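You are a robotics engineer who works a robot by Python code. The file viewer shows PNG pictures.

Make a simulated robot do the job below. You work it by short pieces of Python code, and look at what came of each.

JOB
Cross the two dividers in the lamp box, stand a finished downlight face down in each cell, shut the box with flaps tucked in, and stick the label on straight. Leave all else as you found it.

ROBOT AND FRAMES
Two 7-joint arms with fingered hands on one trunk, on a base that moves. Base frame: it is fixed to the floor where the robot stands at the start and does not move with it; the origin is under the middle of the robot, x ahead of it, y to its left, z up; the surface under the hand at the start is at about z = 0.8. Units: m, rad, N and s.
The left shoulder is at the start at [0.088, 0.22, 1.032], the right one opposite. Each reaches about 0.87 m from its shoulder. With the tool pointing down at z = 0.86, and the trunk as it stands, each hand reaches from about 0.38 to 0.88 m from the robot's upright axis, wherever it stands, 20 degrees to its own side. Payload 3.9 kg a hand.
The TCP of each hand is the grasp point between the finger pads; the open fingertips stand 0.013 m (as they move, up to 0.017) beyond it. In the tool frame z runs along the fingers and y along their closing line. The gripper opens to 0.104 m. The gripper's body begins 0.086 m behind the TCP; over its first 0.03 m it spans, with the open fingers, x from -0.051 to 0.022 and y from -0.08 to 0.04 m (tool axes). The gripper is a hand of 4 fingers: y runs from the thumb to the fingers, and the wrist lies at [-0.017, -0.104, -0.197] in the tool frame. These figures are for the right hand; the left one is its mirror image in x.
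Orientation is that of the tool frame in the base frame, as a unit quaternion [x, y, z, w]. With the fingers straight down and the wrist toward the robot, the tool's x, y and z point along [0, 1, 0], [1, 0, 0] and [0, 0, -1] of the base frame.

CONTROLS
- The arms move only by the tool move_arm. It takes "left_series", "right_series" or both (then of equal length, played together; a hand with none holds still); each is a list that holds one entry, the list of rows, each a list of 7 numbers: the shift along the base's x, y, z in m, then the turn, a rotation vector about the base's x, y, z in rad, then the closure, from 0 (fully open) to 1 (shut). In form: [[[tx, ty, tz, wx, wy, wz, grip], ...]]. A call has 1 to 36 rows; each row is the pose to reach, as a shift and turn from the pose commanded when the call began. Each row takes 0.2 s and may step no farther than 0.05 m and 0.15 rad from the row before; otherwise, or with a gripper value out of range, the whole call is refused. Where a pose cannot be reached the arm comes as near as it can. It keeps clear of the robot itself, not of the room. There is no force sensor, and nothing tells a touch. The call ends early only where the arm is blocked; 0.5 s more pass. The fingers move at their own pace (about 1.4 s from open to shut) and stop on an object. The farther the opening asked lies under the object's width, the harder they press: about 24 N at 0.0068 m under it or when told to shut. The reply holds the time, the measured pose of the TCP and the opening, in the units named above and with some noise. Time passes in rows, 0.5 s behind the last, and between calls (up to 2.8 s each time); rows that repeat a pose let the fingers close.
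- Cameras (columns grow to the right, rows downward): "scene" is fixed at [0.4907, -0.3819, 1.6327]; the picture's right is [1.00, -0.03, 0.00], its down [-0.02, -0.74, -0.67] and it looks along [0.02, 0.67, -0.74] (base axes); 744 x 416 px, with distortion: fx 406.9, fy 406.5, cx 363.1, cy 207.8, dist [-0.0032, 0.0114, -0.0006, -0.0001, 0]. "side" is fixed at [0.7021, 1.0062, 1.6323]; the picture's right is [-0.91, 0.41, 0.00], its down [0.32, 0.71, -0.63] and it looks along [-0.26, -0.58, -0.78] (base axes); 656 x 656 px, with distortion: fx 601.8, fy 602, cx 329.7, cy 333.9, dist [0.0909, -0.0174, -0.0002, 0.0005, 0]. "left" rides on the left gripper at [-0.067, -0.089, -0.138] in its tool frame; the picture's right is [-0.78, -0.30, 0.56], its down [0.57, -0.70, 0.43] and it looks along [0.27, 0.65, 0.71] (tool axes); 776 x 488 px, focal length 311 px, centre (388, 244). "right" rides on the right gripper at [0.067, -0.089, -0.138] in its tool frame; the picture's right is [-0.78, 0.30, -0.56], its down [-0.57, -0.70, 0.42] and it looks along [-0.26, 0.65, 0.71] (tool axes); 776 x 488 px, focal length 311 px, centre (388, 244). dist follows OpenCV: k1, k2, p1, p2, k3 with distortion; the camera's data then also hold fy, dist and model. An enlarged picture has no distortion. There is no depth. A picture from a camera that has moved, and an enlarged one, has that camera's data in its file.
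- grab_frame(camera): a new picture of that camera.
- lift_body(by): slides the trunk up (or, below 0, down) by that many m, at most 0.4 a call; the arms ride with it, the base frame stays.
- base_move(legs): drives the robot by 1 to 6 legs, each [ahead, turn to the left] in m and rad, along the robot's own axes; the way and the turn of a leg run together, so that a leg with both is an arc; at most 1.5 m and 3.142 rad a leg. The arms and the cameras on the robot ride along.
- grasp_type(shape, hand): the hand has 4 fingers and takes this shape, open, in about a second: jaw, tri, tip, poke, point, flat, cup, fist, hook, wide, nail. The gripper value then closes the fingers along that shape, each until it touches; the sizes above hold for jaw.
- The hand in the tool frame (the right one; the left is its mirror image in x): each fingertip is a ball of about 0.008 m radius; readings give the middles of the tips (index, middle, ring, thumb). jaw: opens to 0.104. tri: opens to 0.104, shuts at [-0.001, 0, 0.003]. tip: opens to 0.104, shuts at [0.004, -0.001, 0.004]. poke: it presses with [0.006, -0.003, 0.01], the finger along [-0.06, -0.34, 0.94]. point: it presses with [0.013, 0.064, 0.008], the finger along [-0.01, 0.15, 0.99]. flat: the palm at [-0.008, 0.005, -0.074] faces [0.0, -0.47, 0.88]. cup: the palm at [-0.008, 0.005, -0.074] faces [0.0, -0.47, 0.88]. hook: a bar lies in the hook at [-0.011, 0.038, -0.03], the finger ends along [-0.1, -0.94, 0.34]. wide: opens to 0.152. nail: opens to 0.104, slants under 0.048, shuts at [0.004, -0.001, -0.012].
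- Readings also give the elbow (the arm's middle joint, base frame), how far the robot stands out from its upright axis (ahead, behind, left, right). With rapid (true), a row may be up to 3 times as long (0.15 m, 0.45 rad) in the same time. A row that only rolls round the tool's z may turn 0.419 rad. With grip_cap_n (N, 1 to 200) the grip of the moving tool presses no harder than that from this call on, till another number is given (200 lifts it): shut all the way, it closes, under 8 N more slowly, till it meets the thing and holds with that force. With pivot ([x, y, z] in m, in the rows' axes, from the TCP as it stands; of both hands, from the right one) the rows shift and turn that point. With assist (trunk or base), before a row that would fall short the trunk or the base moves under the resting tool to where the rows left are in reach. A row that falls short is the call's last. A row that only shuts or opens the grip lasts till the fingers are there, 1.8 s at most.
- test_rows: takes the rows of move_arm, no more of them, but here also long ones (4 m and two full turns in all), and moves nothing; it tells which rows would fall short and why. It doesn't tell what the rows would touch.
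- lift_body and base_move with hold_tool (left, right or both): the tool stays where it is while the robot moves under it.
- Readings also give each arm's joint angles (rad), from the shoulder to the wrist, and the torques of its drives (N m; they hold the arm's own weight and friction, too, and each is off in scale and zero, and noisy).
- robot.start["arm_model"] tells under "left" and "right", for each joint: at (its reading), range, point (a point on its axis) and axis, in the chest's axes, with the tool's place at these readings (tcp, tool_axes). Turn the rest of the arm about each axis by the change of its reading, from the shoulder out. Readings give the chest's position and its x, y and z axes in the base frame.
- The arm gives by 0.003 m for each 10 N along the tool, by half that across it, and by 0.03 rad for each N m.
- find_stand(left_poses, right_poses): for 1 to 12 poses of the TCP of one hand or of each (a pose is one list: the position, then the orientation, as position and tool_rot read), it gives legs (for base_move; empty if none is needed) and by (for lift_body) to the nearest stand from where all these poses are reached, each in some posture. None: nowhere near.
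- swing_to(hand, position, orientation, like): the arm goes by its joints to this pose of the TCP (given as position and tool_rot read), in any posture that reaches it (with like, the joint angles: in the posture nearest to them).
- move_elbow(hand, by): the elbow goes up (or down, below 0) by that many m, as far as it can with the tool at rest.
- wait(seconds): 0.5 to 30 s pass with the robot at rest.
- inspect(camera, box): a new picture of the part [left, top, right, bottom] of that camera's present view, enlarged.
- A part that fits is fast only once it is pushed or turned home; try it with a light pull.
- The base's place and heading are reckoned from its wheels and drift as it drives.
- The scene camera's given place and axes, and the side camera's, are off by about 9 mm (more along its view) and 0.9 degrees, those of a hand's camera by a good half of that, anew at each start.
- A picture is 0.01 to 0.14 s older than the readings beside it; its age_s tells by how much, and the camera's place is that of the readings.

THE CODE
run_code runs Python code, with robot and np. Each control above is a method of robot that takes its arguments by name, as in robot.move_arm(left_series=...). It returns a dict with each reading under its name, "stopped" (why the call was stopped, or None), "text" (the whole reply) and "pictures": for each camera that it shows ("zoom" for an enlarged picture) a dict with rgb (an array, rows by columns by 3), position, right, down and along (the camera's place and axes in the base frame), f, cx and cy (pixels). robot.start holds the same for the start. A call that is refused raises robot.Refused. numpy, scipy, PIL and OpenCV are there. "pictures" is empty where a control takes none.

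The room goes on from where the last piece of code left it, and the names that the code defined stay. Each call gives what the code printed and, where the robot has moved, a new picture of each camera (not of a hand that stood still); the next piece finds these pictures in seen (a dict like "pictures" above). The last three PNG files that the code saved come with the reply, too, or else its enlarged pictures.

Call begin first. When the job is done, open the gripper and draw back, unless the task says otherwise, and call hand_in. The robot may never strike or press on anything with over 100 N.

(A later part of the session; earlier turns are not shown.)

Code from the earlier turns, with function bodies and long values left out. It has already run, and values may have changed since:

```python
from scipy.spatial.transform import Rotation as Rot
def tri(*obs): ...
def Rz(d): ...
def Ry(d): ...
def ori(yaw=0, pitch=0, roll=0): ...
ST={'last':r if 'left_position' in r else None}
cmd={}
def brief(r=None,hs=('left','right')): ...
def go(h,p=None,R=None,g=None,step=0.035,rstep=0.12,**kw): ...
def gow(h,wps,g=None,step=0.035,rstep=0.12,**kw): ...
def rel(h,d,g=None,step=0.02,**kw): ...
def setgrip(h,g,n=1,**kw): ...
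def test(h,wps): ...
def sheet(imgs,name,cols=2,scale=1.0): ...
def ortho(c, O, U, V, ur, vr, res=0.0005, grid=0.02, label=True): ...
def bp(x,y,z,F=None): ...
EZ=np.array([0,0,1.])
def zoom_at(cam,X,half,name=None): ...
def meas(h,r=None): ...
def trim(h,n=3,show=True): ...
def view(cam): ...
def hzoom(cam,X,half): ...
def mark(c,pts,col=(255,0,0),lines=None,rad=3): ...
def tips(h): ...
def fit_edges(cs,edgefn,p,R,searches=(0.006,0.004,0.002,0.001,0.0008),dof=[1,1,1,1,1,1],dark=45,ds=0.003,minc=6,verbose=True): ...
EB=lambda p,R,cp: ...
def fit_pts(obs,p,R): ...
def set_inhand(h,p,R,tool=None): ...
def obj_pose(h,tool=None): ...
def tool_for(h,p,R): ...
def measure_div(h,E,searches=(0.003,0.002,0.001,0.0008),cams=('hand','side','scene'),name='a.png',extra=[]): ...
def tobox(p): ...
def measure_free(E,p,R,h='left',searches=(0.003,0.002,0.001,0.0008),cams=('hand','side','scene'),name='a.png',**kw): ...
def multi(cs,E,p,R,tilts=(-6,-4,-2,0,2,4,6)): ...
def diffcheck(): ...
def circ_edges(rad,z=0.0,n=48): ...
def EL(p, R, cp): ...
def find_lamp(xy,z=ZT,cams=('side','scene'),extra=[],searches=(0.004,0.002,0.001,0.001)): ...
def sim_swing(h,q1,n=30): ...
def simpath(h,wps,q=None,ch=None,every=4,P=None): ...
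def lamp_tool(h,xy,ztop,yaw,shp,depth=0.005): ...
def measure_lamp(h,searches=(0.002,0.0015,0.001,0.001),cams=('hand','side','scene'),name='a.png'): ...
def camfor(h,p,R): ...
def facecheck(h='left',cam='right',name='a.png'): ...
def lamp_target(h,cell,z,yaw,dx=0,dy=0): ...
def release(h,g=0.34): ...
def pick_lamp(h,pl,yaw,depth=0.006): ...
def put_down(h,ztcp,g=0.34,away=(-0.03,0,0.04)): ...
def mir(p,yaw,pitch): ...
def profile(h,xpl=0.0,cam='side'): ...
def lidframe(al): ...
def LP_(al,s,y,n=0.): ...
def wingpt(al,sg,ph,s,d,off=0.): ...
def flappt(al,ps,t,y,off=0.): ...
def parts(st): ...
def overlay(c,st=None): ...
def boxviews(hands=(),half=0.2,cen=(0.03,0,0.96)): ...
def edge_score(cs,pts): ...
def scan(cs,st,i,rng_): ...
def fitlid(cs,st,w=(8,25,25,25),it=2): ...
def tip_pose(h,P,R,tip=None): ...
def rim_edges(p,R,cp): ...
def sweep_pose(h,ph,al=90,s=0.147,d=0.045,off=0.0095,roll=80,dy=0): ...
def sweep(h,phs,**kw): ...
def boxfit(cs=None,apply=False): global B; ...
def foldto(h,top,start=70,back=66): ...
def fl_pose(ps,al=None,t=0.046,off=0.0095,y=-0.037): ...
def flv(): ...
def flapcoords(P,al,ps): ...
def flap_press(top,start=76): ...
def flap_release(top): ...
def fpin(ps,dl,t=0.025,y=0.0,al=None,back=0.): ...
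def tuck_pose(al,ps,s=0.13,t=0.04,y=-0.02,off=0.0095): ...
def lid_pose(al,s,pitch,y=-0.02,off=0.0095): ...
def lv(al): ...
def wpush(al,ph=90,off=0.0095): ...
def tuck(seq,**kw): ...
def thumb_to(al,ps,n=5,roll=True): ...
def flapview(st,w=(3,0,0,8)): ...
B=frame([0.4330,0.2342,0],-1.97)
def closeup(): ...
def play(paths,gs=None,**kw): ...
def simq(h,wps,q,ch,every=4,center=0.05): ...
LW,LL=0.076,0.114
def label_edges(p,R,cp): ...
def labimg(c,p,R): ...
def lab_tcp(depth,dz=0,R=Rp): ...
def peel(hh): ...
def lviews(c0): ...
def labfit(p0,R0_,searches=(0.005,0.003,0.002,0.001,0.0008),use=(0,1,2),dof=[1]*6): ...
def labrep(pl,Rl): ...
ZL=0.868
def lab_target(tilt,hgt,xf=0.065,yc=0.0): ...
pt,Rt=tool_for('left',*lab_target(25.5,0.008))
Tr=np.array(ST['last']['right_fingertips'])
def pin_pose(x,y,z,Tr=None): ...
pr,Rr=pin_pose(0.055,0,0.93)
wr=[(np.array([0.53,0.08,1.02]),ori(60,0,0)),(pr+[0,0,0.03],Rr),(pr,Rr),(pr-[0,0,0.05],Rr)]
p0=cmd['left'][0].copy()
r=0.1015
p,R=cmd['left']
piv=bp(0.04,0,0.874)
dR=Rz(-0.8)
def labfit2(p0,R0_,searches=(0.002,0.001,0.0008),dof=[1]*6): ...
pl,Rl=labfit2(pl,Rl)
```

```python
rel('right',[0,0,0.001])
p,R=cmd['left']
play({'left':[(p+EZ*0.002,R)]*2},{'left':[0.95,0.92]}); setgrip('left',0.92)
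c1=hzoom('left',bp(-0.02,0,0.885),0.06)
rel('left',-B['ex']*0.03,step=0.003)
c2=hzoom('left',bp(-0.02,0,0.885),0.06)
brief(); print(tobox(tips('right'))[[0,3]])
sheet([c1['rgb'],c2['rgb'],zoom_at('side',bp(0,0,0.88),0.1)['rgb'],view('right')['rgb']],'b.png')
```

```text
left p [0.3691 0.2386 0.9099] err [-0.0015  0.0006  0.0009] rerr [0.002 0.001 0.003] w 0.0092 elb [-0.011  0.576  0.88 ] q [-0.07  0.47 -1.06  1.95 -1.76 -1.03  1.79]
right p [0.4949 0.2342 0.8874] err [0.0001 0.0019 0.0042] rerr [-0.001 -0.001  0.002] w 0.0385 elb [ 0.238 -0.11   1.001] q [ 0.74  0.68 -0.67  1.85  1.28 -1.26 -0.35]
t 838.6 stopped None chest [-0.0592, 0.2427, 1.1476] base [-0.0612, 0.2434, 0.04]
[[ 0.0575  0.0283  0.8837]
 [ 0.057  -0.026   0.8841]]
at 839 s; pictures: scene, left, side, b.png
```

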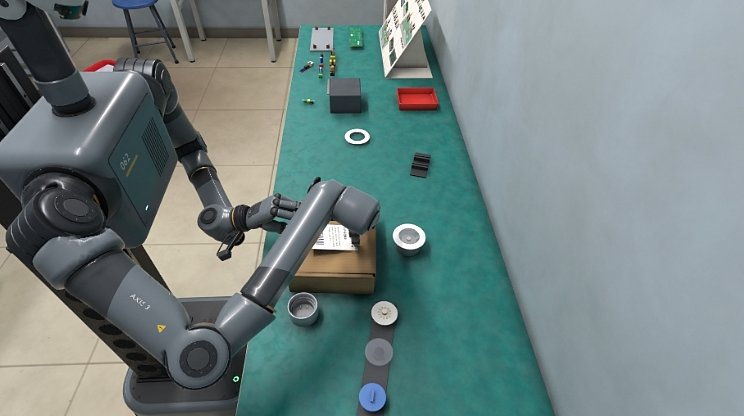

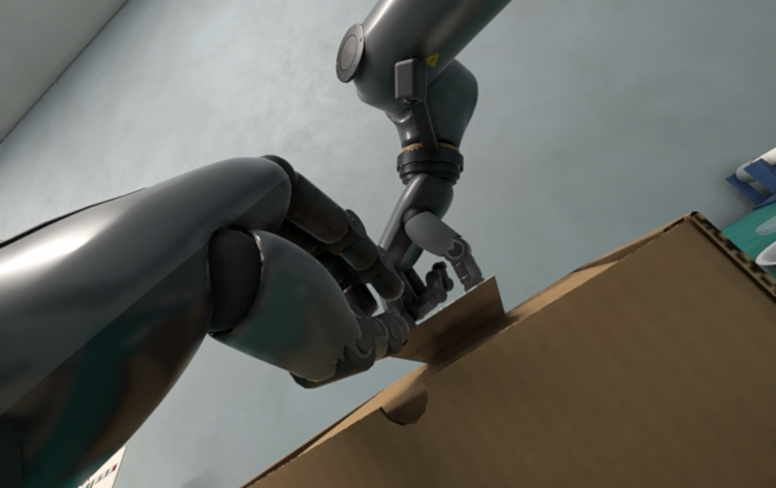

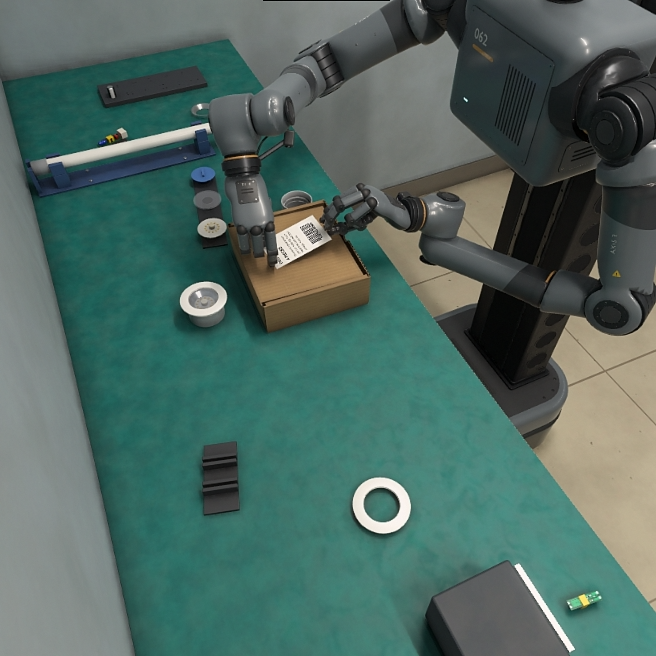

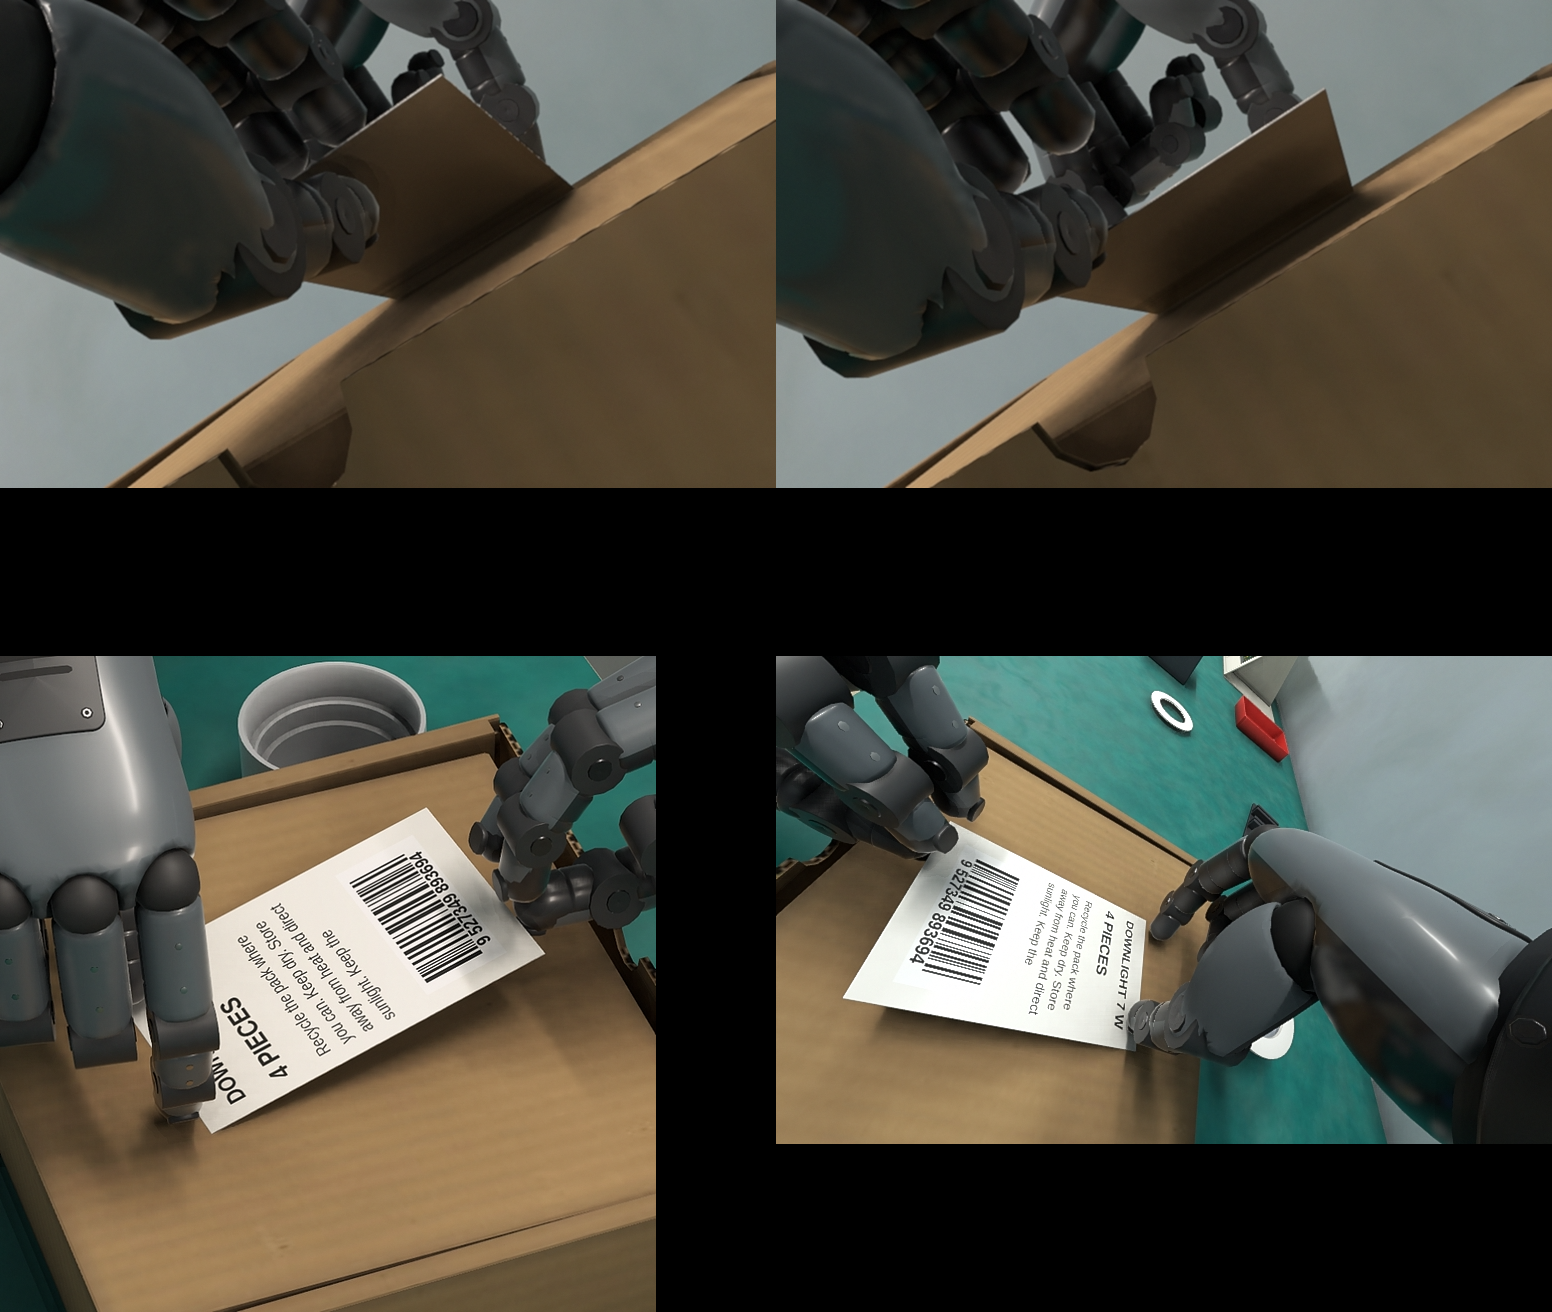

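```python
cs=[zoom_at('side',bp(0,0,0.87),0.14),zoom_at('scene',bp(0,0,0.87),0.11),view('right'),view('left')]
sheet([ortho(c,bp(0,0,0.8705),-B['ey'],B['ex'],(-0.13,0.13),(-0.12,0.12),res=0.0004,grid=0.05) for c in cs[:2]],'a.png')
z=[zoom_at('side',bp(0.055,0.02,0.875),0.035),hzoom('right',bp(0.055,0.0,0.875),0.035),hzoom('left',bp(-0.05,0,0.89),0.035),hzoom('right',bp(-0.055,0.0,0.895),0.035)]
T=tips('right')
sheet([mark(z[0],[T[0],T[3]]),mark(z[1],[T[0],T[3]]),z[2]['rgb'],z[3]['rgb']],'b.png')
print(ST['last']['text'])
```

```text
time_s: 838.6
left_position: [0.3697, 0.2414, 0.9099]
left_tool_rot: [0.604, 0.564, 0.395, 0.402]
left_width: 0.0092
left_shape: tri
left_fingertips: [[-0.0071, 0.0113, 0.0038], [0.0105, 0.0107, 0.0039], [0.0301, -0.0034, -0.0644], [-0.0005, -0.0126, 0.0026]]
left_joint angles: [-0.068, 0.468, -1.058, 1.951, -1.765, -1.03, 1.792]
left_joint torques: [3.93, -2.2, 2.24, 9.42, -0.62, -0.2, 0.02]
left_elbow: [-0.0107, 0.5755, 0.8801]
right_position: [0.4955, 0.2374, 0.8874]
right_tool_rot: [0.101, 0.995, 0.01, 0.0]
right_width: 0.0385
right_shape: tip
right_fingertips: [[0.0088, 0.025, 0.0042], [-0.0111, -0.0027, -0.0464], [-0.0304, -0.0063, -0.0535], [0.0, -0.0286, 0.0027]]
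right_joint angles: [0.744, 0.679, -0.672, 1.848, 1.276, -1.264, -0.354]
right_joint torques: [14.3, 5.37, 8.69, 4.32, -0.5, -0.05, -0.09]
right_elbow: [0.2382, -0.1096, 1.0007]
left joints allow a turn about the tool's z of: [2.094, -1.222]
trunk travel left (down, up): [-0.6, 0.34]
robot x, y, heading: [-0.0612, 0.2434, 0.04]
stands out: [0.608, 0.238, 0.403, 0.439]
chest position: [-0.0592, 0.2427, 1.1476]
chest axes: [[0.9994, 0.0359, 0.0003], [-0.0359, 0.9994, -0.0004], [-0.0004, 0.0004, 1.0]]
at 839 s; pictures: a.png, b.png
```

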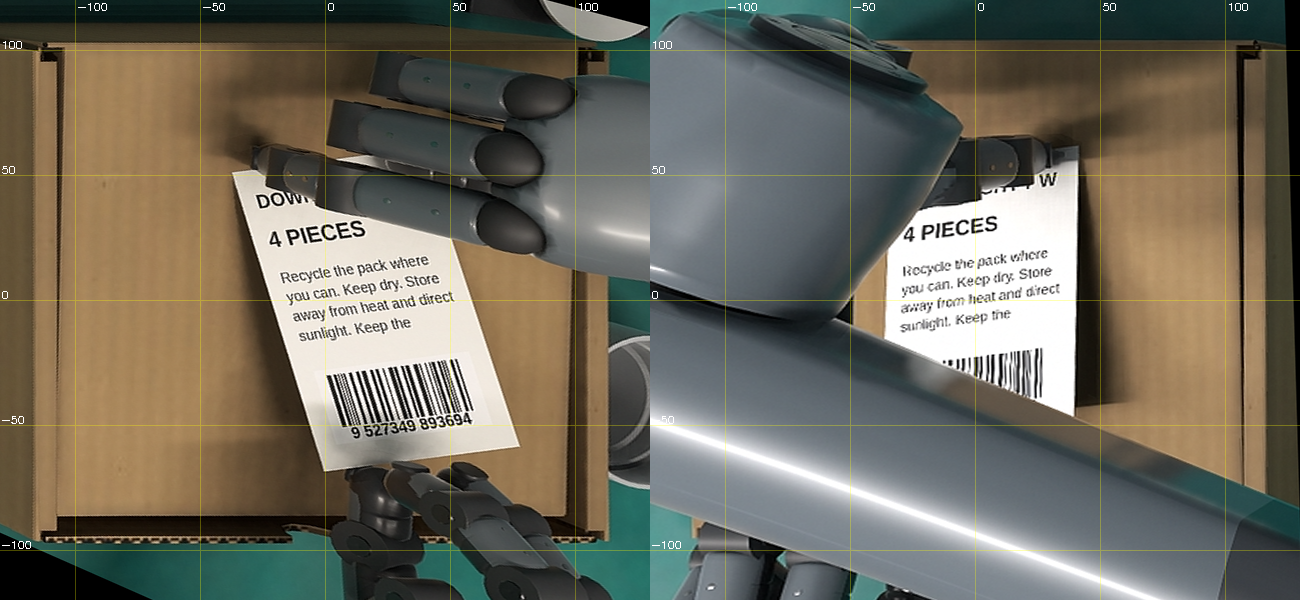

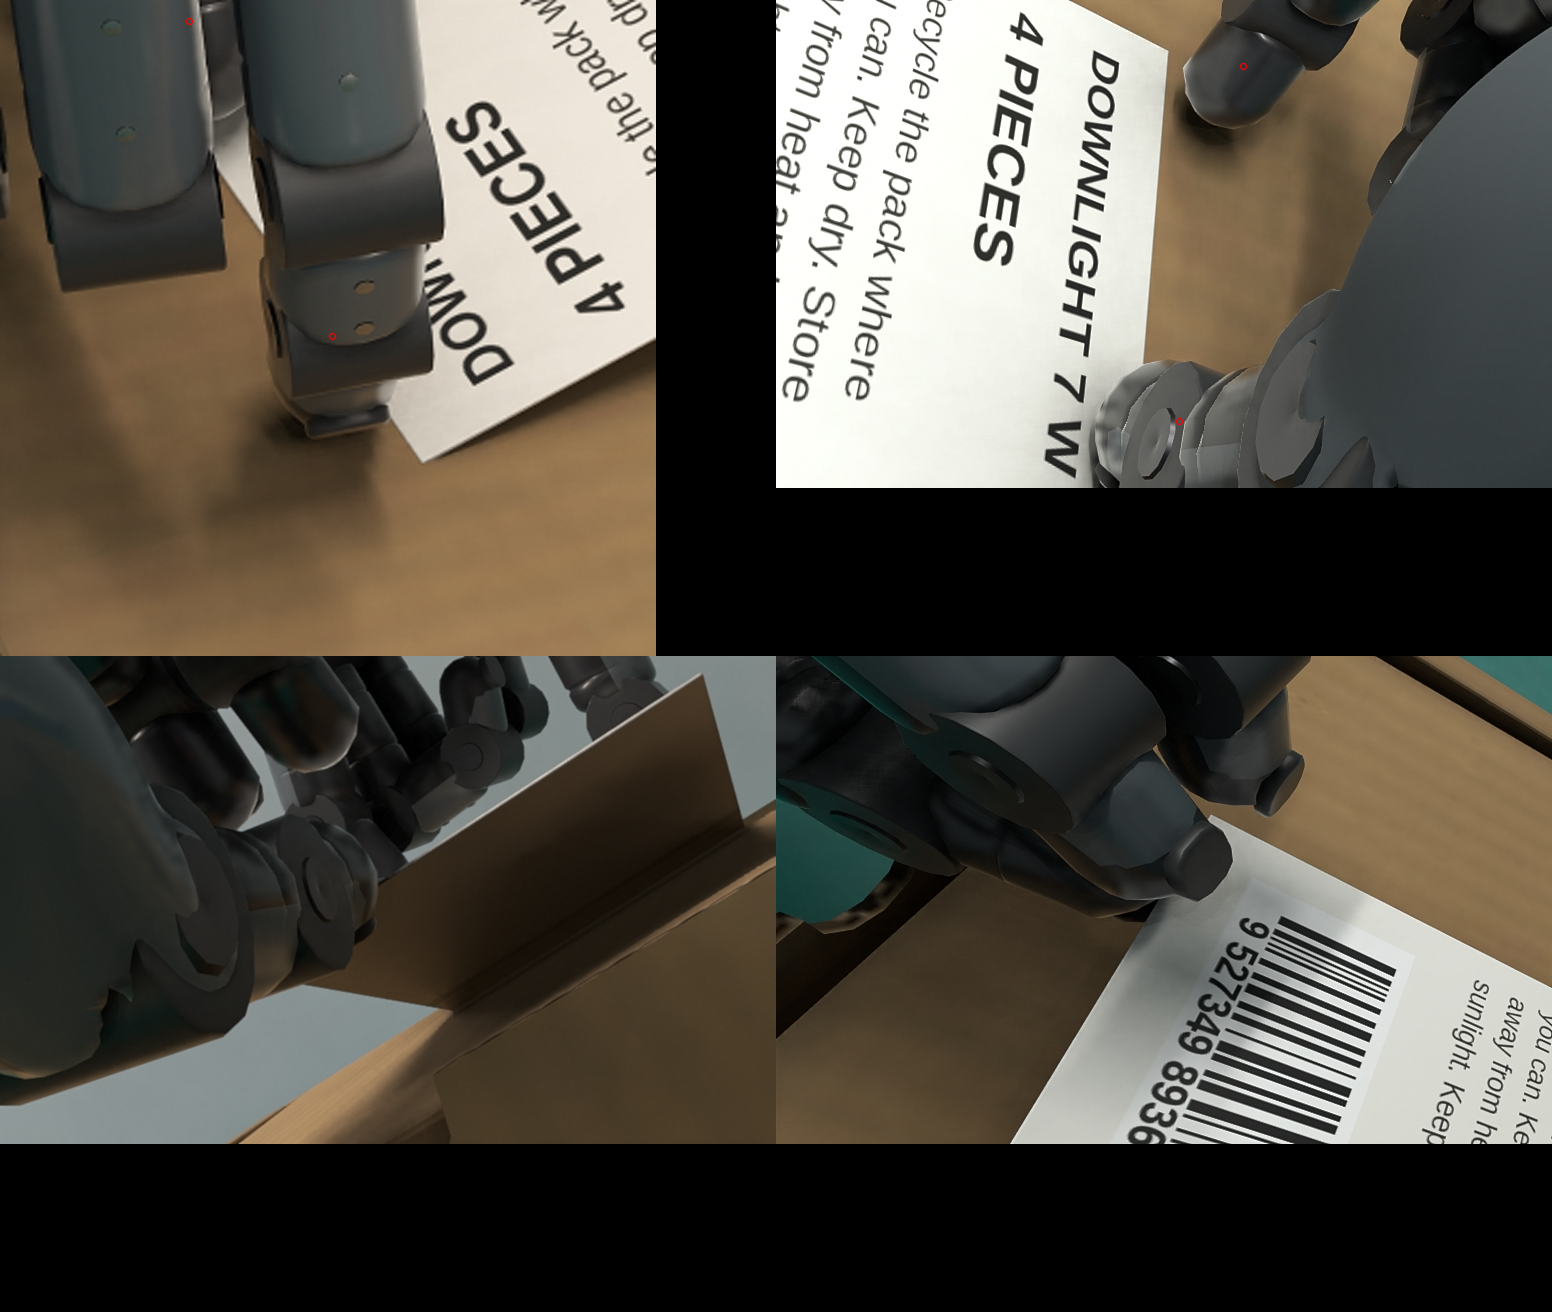

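```python
print('far-left corner side+right',tobox(tri((z[0],(422,462)),(z[1],(1168-776,50)))[0]),tri((z[0],(422,462)),(z[1],(1168-776,50)))[1])
Rg=Rz(B['yaw']+7)*Ry(16.5); pg=bp(0.056,-0.001,0.868)-Rg.apply([LL/2,0,0])
cs=[zoom_at('side',pg,0.08),zoom_at('scene',pg,0.07),hzoom('right',pg,0.06),hzoom('left',pg,0.05)]
for use in ((0,1),(0,2),(0,3),(2,),):
    p_,R_=fit_edges([cs[i] for i in use],label_edges,pg,Rg,searches=(0.006,0.004,0.002,0.001,0.0008),dark=0,minc=25); labrep(p_,R_)
sheet([labimg(c,p_,R_) for c in cs],'a.png')
print(cmd['right'][0],meas('right')[0], tobox(tips('left')))
```

```text
far-left corner side+right [0.051  0.0355 0.8687] [0.0004, 0.0004]
fit n [97, 50] res mm 0.05 p [0.4327 0.2246 0.8795] rpy [-0.45 10.97  5.5 ]
corners [[-0.0505 -0.0546  0.8906]
 [ 0.0605 -0.04    0.8689]
 [ 0.0505  0.0353  0.8684]
 [-0.0605  0.0208  0.89  ]]
far edge yaw vs box 7.55 roll -0.44
fit n [97, 109] res mm 0.17 p [0.4332 0.2246 0.8795] rpy [-0.36 10.87  5.53]
corners [[-0.0499 -0.0545  0.8905]
 [ 0.0611 -0.0399  0.869 ]
 [ 0.0511  0.0354  0.8685]
 [-0.0599  0.0208  0.89  ]]
far edge yaw vs box 7.57 roll -0.36
fit n [97, 35] res mm 0.02 p [0.4329 0.2253 0.8802] rpy [-0.51 10.98  5.44]
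corners [[-0.0503 -0.0538  0.8913]
 [ 0.0607 -0.0394  0.8696]
 [ 0.0508  0.036   0.869 ]
 [-0.0602  0.0215  0.8907]]
far edge yaw vs box 7.51 roll -0.50
fit n [112] res mm 0.02 p [0.4334 0.2245 0.8798] rpy [-0.19 10.94  5.49]
corners [[-0.0498 -0.0547  0.8908]
 [ 0.0612 -0.0401  0.8691]
 [ 0.0513  0.0352  0.8689]
 [-0.0597  0.0207  0.8905]]
far edge yaw vs box 7.50 roll -0.19
[0.4948 0.2322 0.8832] [0.4949 0.2342 0.8874] [[-0.0565 -0.0052  0.9189]
 [-0.0562  0.0124  0.9187]
 [-0.1245  0.0332  0.931 ]
 [-0.0662  0.0021  0.8972]]
at 839 s; pictures: a.png
```

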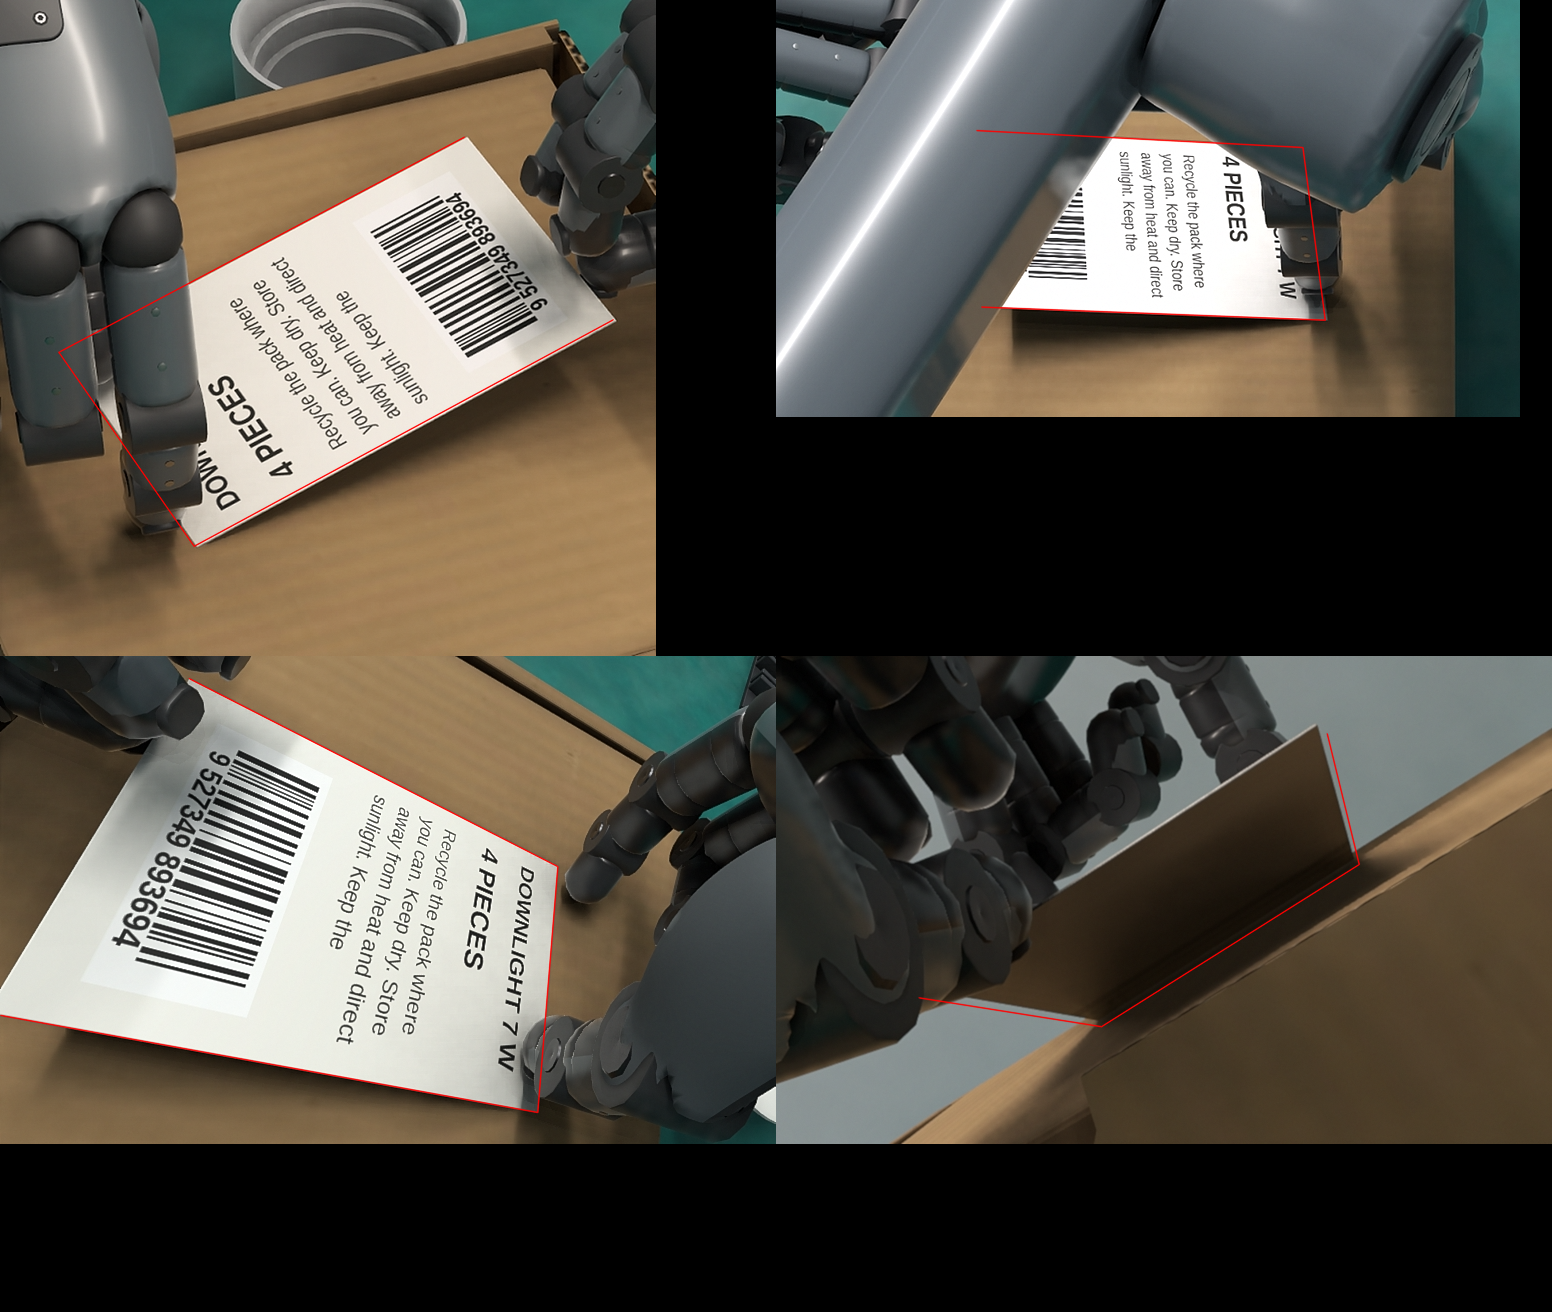

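```python
pl,Rl=p_,R_
def labfit3(p0,R0_,searches=(0.004,0.002,0.001,0.0008),dof=[1]*6,name='a.png'):
    cs=[zoom_at('side',p0,0.08),hzoom('right',p0,0.065),zoom_at('scene',p0,0.07),hzoom('left',p0,0.05)]
    p,R=fit_edges(cs[:2],label_edges,p0,R0_,searches=searches,dark=0,minc=25,dof=dof)
    sheet([labimg(c,p,R) for c in cs],name); labrep(p,R); return p,R
def turn_about(p,R,piv,a): return piv+Rz(a).apply(p-piv),Rz(a)*R
PIN=bp(0.057,-0.026,0.869)
rel('left',B['ex']*0.002+B['ey']*0.004,step=0.0015)
pl,Rl=labfit3(*turn_about(pl,Rl,PIN,-1.5)); print(tobox(tips('left'))[3])
```

```text
fit n [92, 112] res mm 0.11 p [0.4347 0.2266 0.879 ] rpy [-0.21 10.33  3.56]
corners [[-0.0502 -0.0508  0.8894]
 [ 0.0614 -0.04    0.8689]
 [ 0.0541  0.0357  0.8687]
 [-0.0576  0.0248  0.8891]]
far edge yaw vs box 5.57 roll -0.20
[-0.063   0.0084  0.8949]
at 840 s; pictures: scene, left, side, a.png
```

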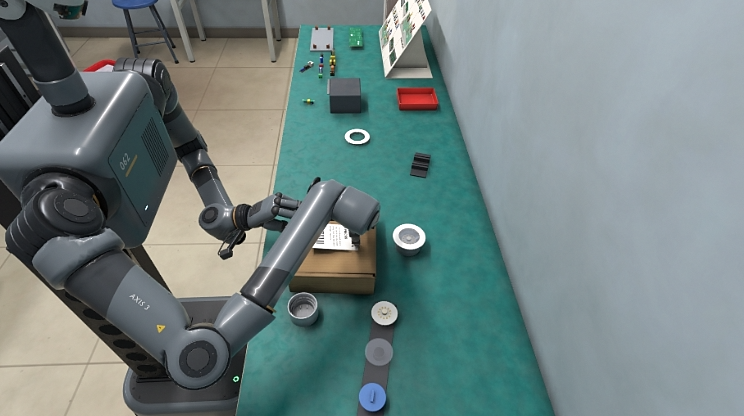

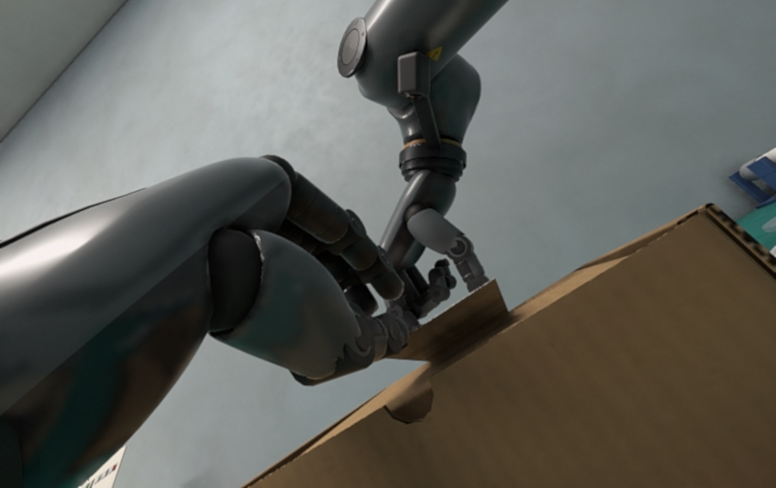

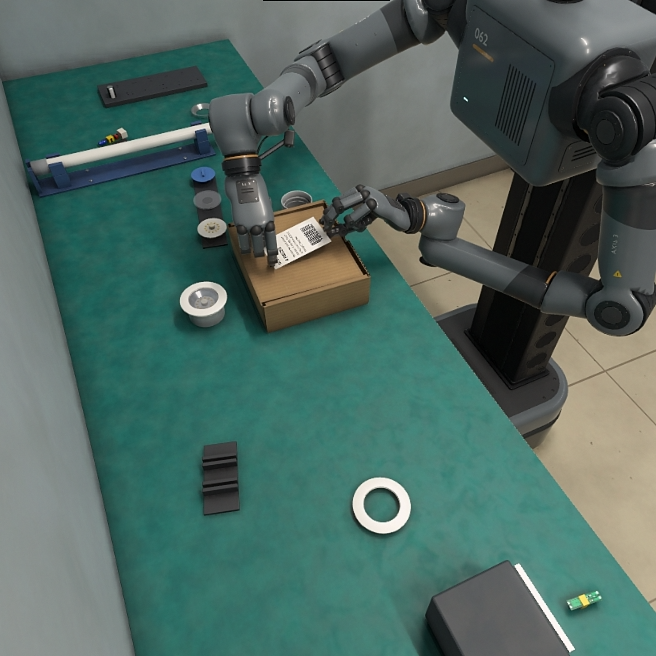

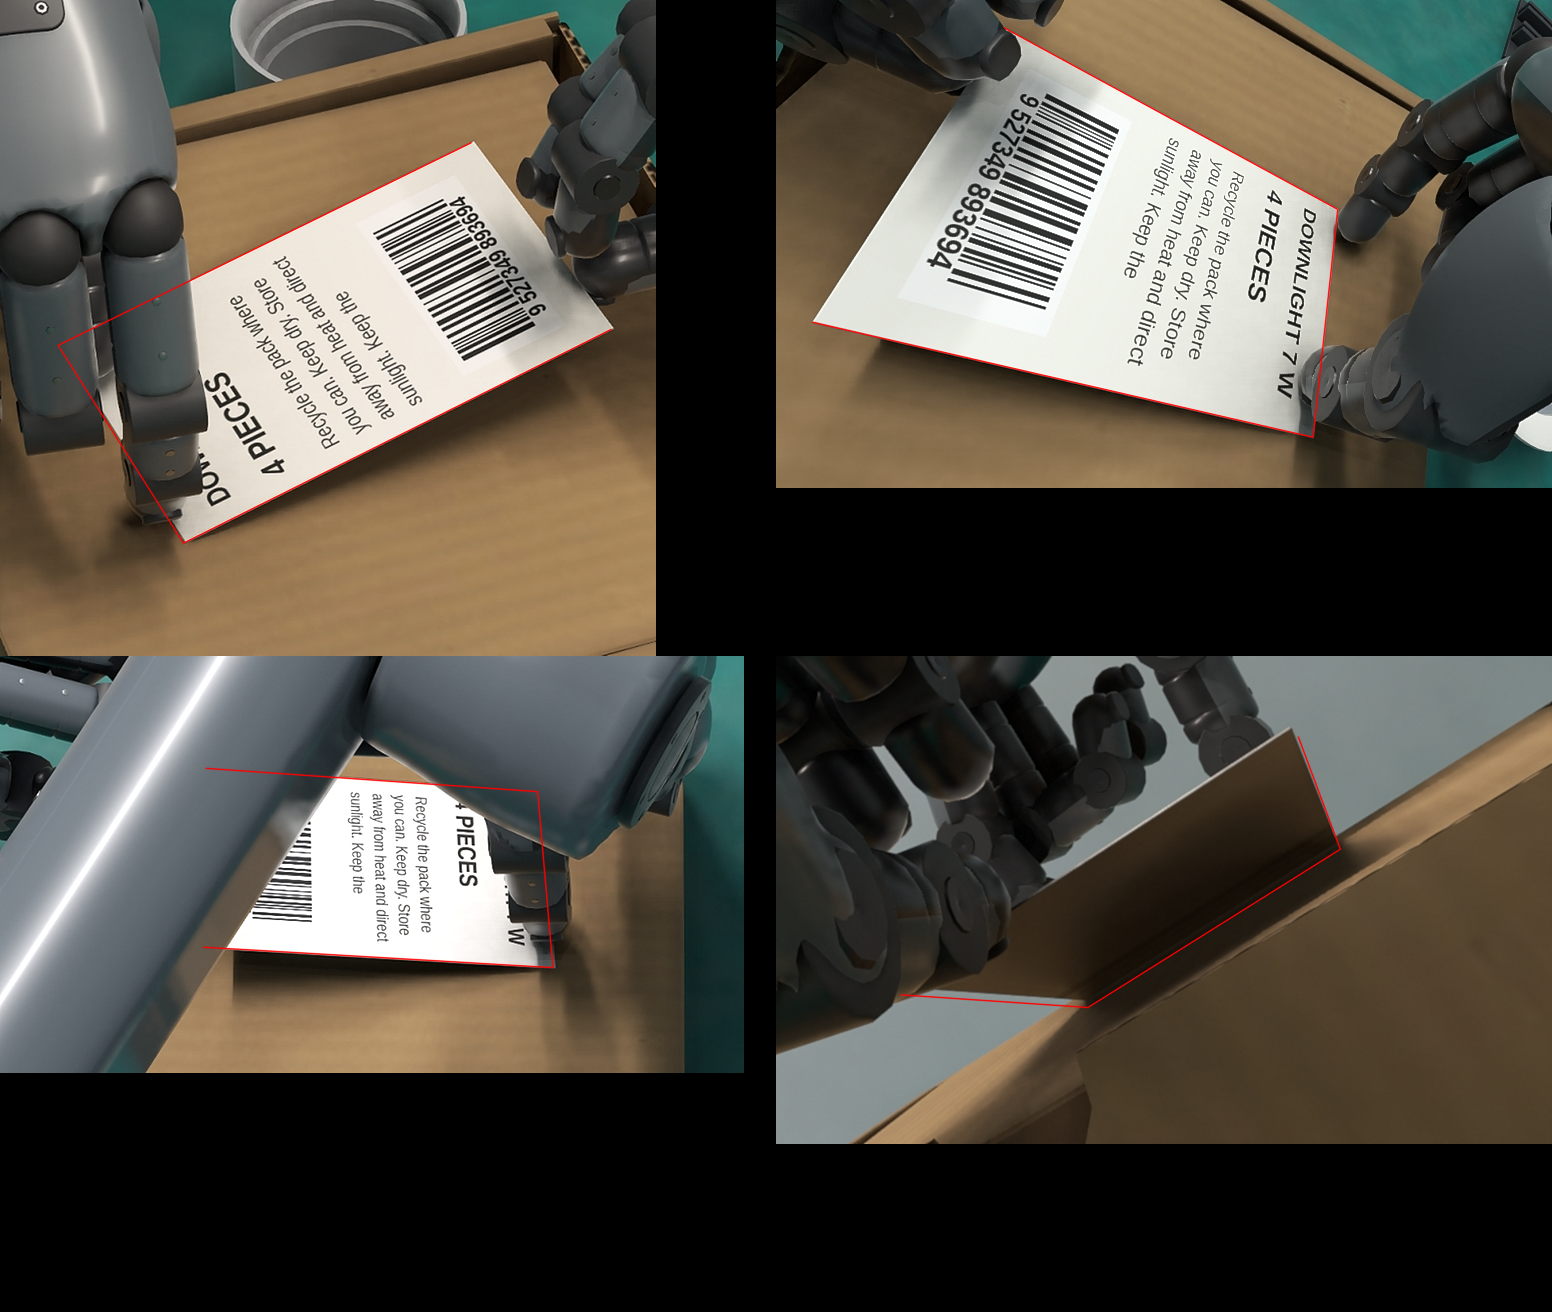

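```python
rel('left',B['ex']*0.002+B['ey']*0.0055+EZ*0.001,step=0.0015)
pl,Rl=labfit3(*turn_about(pl,Rl,PIN,-2.7)); print(tobox(tips('left'))[3])
```

```text
fit n [93, 109] res mm 0.2 p [0.4361 0.2291 0.881 ] rpy [-0.02 11.64  1.77]
corners [[-0.05   -0.0465  0.8925]
 [ 0.0615 -0.0393  0.8695]
 [ 0.0565  0.0366  0.8694]
 [-0.0549  0.0293  0.8924]]
far edge yaw vs box 3.74 roll -0.02
[-0.0616  0.0111  0.8985]
at 842 s; pictures: scene, left, side, a.png
```

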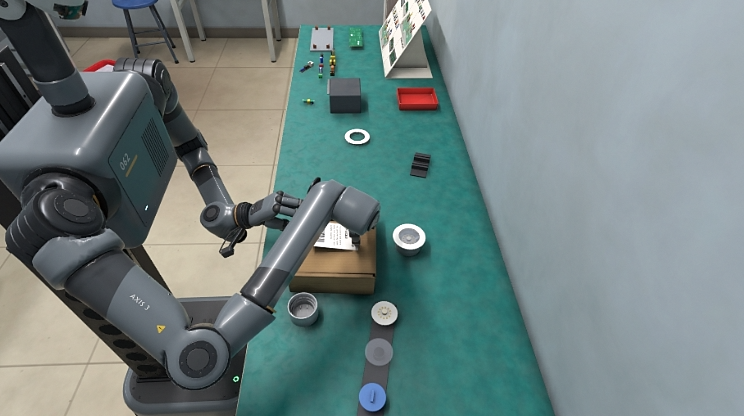

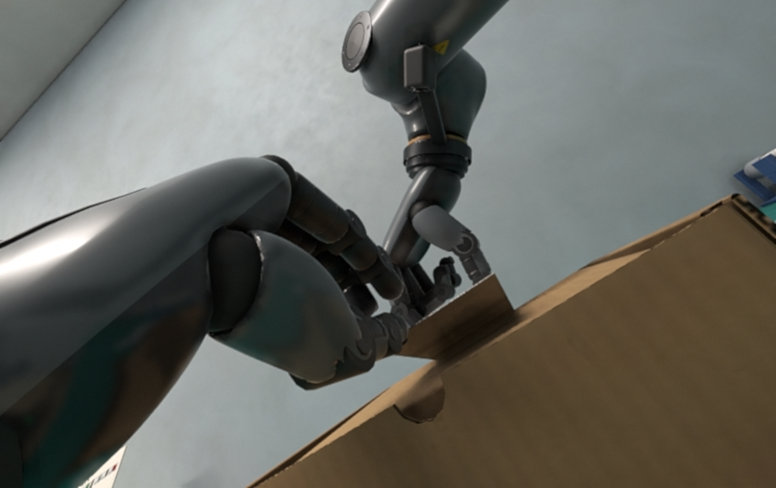

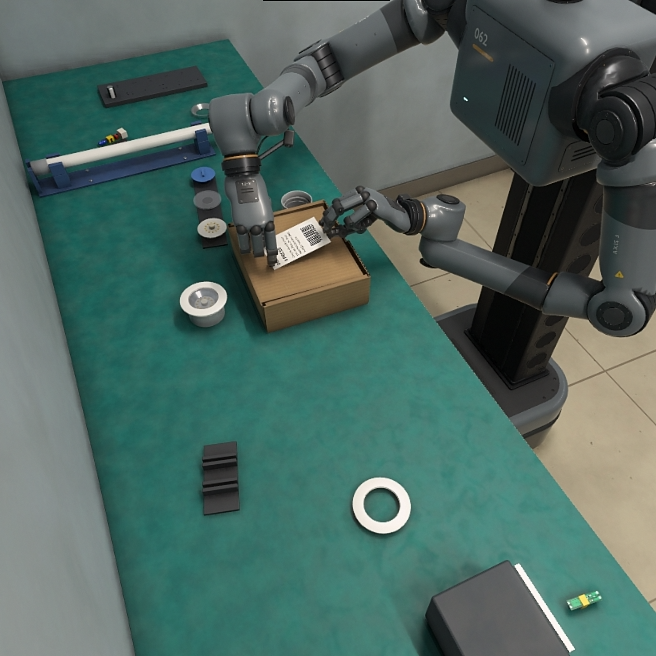

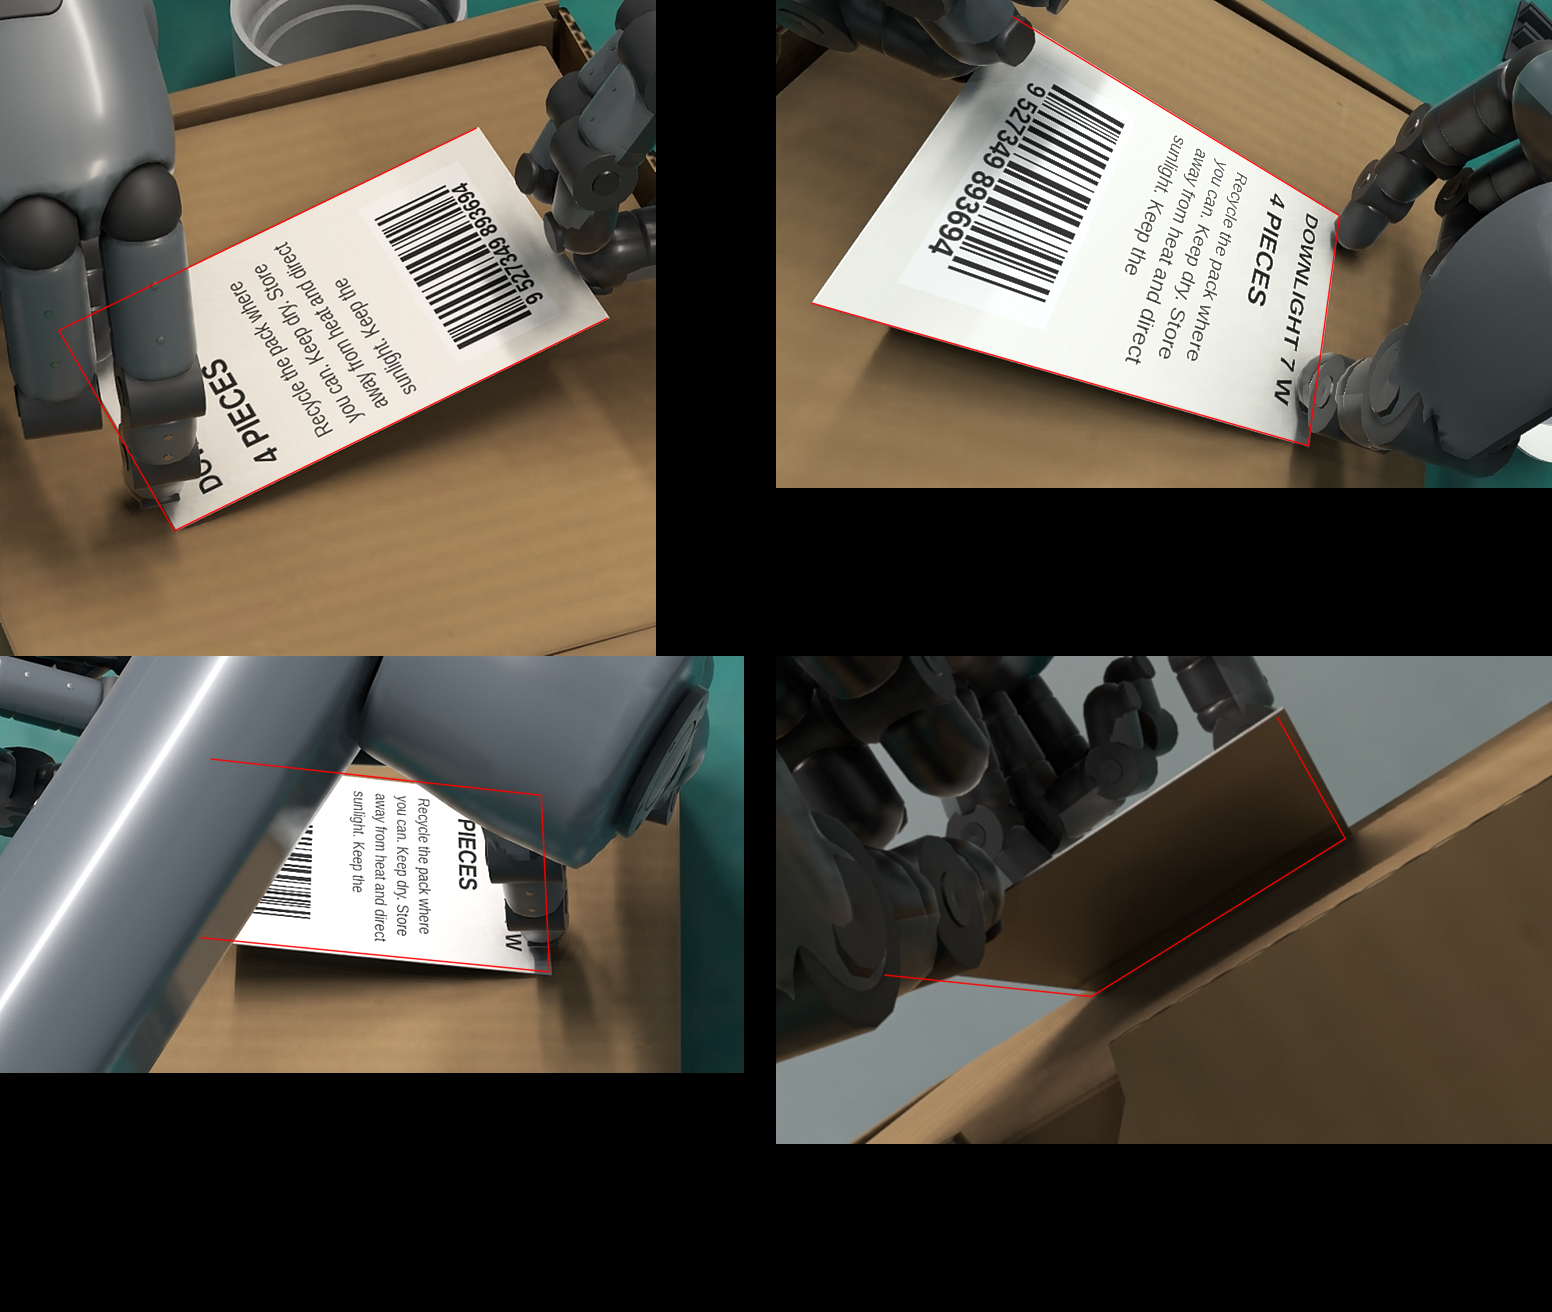

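```python
rel('left',B['ex']*0.0018+B['ey']*0.005,step=0.0015)
pl,Rl=labfit3(*turn_about(pl,Rl,PIN,-2.4)); print(tobox(tips('left'))[3]); brief(); boxfit()
```

```text
fit n [92, 104] res mm 0.19 p [0.4376 0.2319 0.8798] rpy [-0.01 10.52 -1.09]
corners [[-0.0508 -0.041   0.8902]
 [ 0.0613 -0.0393  0.8694]
 [ 0.0601  0.0367  0.8694]
 [-0.0519  0.035   0.8902]]
far edge yaw vs box 0.88 roll -0.01
[-0.0592  0.0174  0.8976]
left p [0.3769 0.2532 0.9104] err [-0.0001  0.0009  0.0004] rerr [0.001 0.002 0.003] w 0.0098 elb [-0.006  0.586  0.882] q [-0.06  0.51 -1.03  1.97 -1.74 -1.02  1.81]
right p [0.4953 0.233  0.8858] err [0.0005 0.0007 0.0026] rerr [-0.003 -0.003  0.002] w 0.0353 elb [ 0.24  -0.11   1.002] q [ 0.74  0.68 -0.67  1.85  1.28 -1.26 -0.36]
t 842.8 stopped None chest [-0.0593, 0.2424, 1.1476] base [-0.0611, 0.2434, 0.04]
fit n [193, 140] res mm 0.18 p [0.4345 0.2341 0.869 ] rpy [ 0.    0.   -1.93]
at 843 s; pictures: scene, left, side, a.png
```

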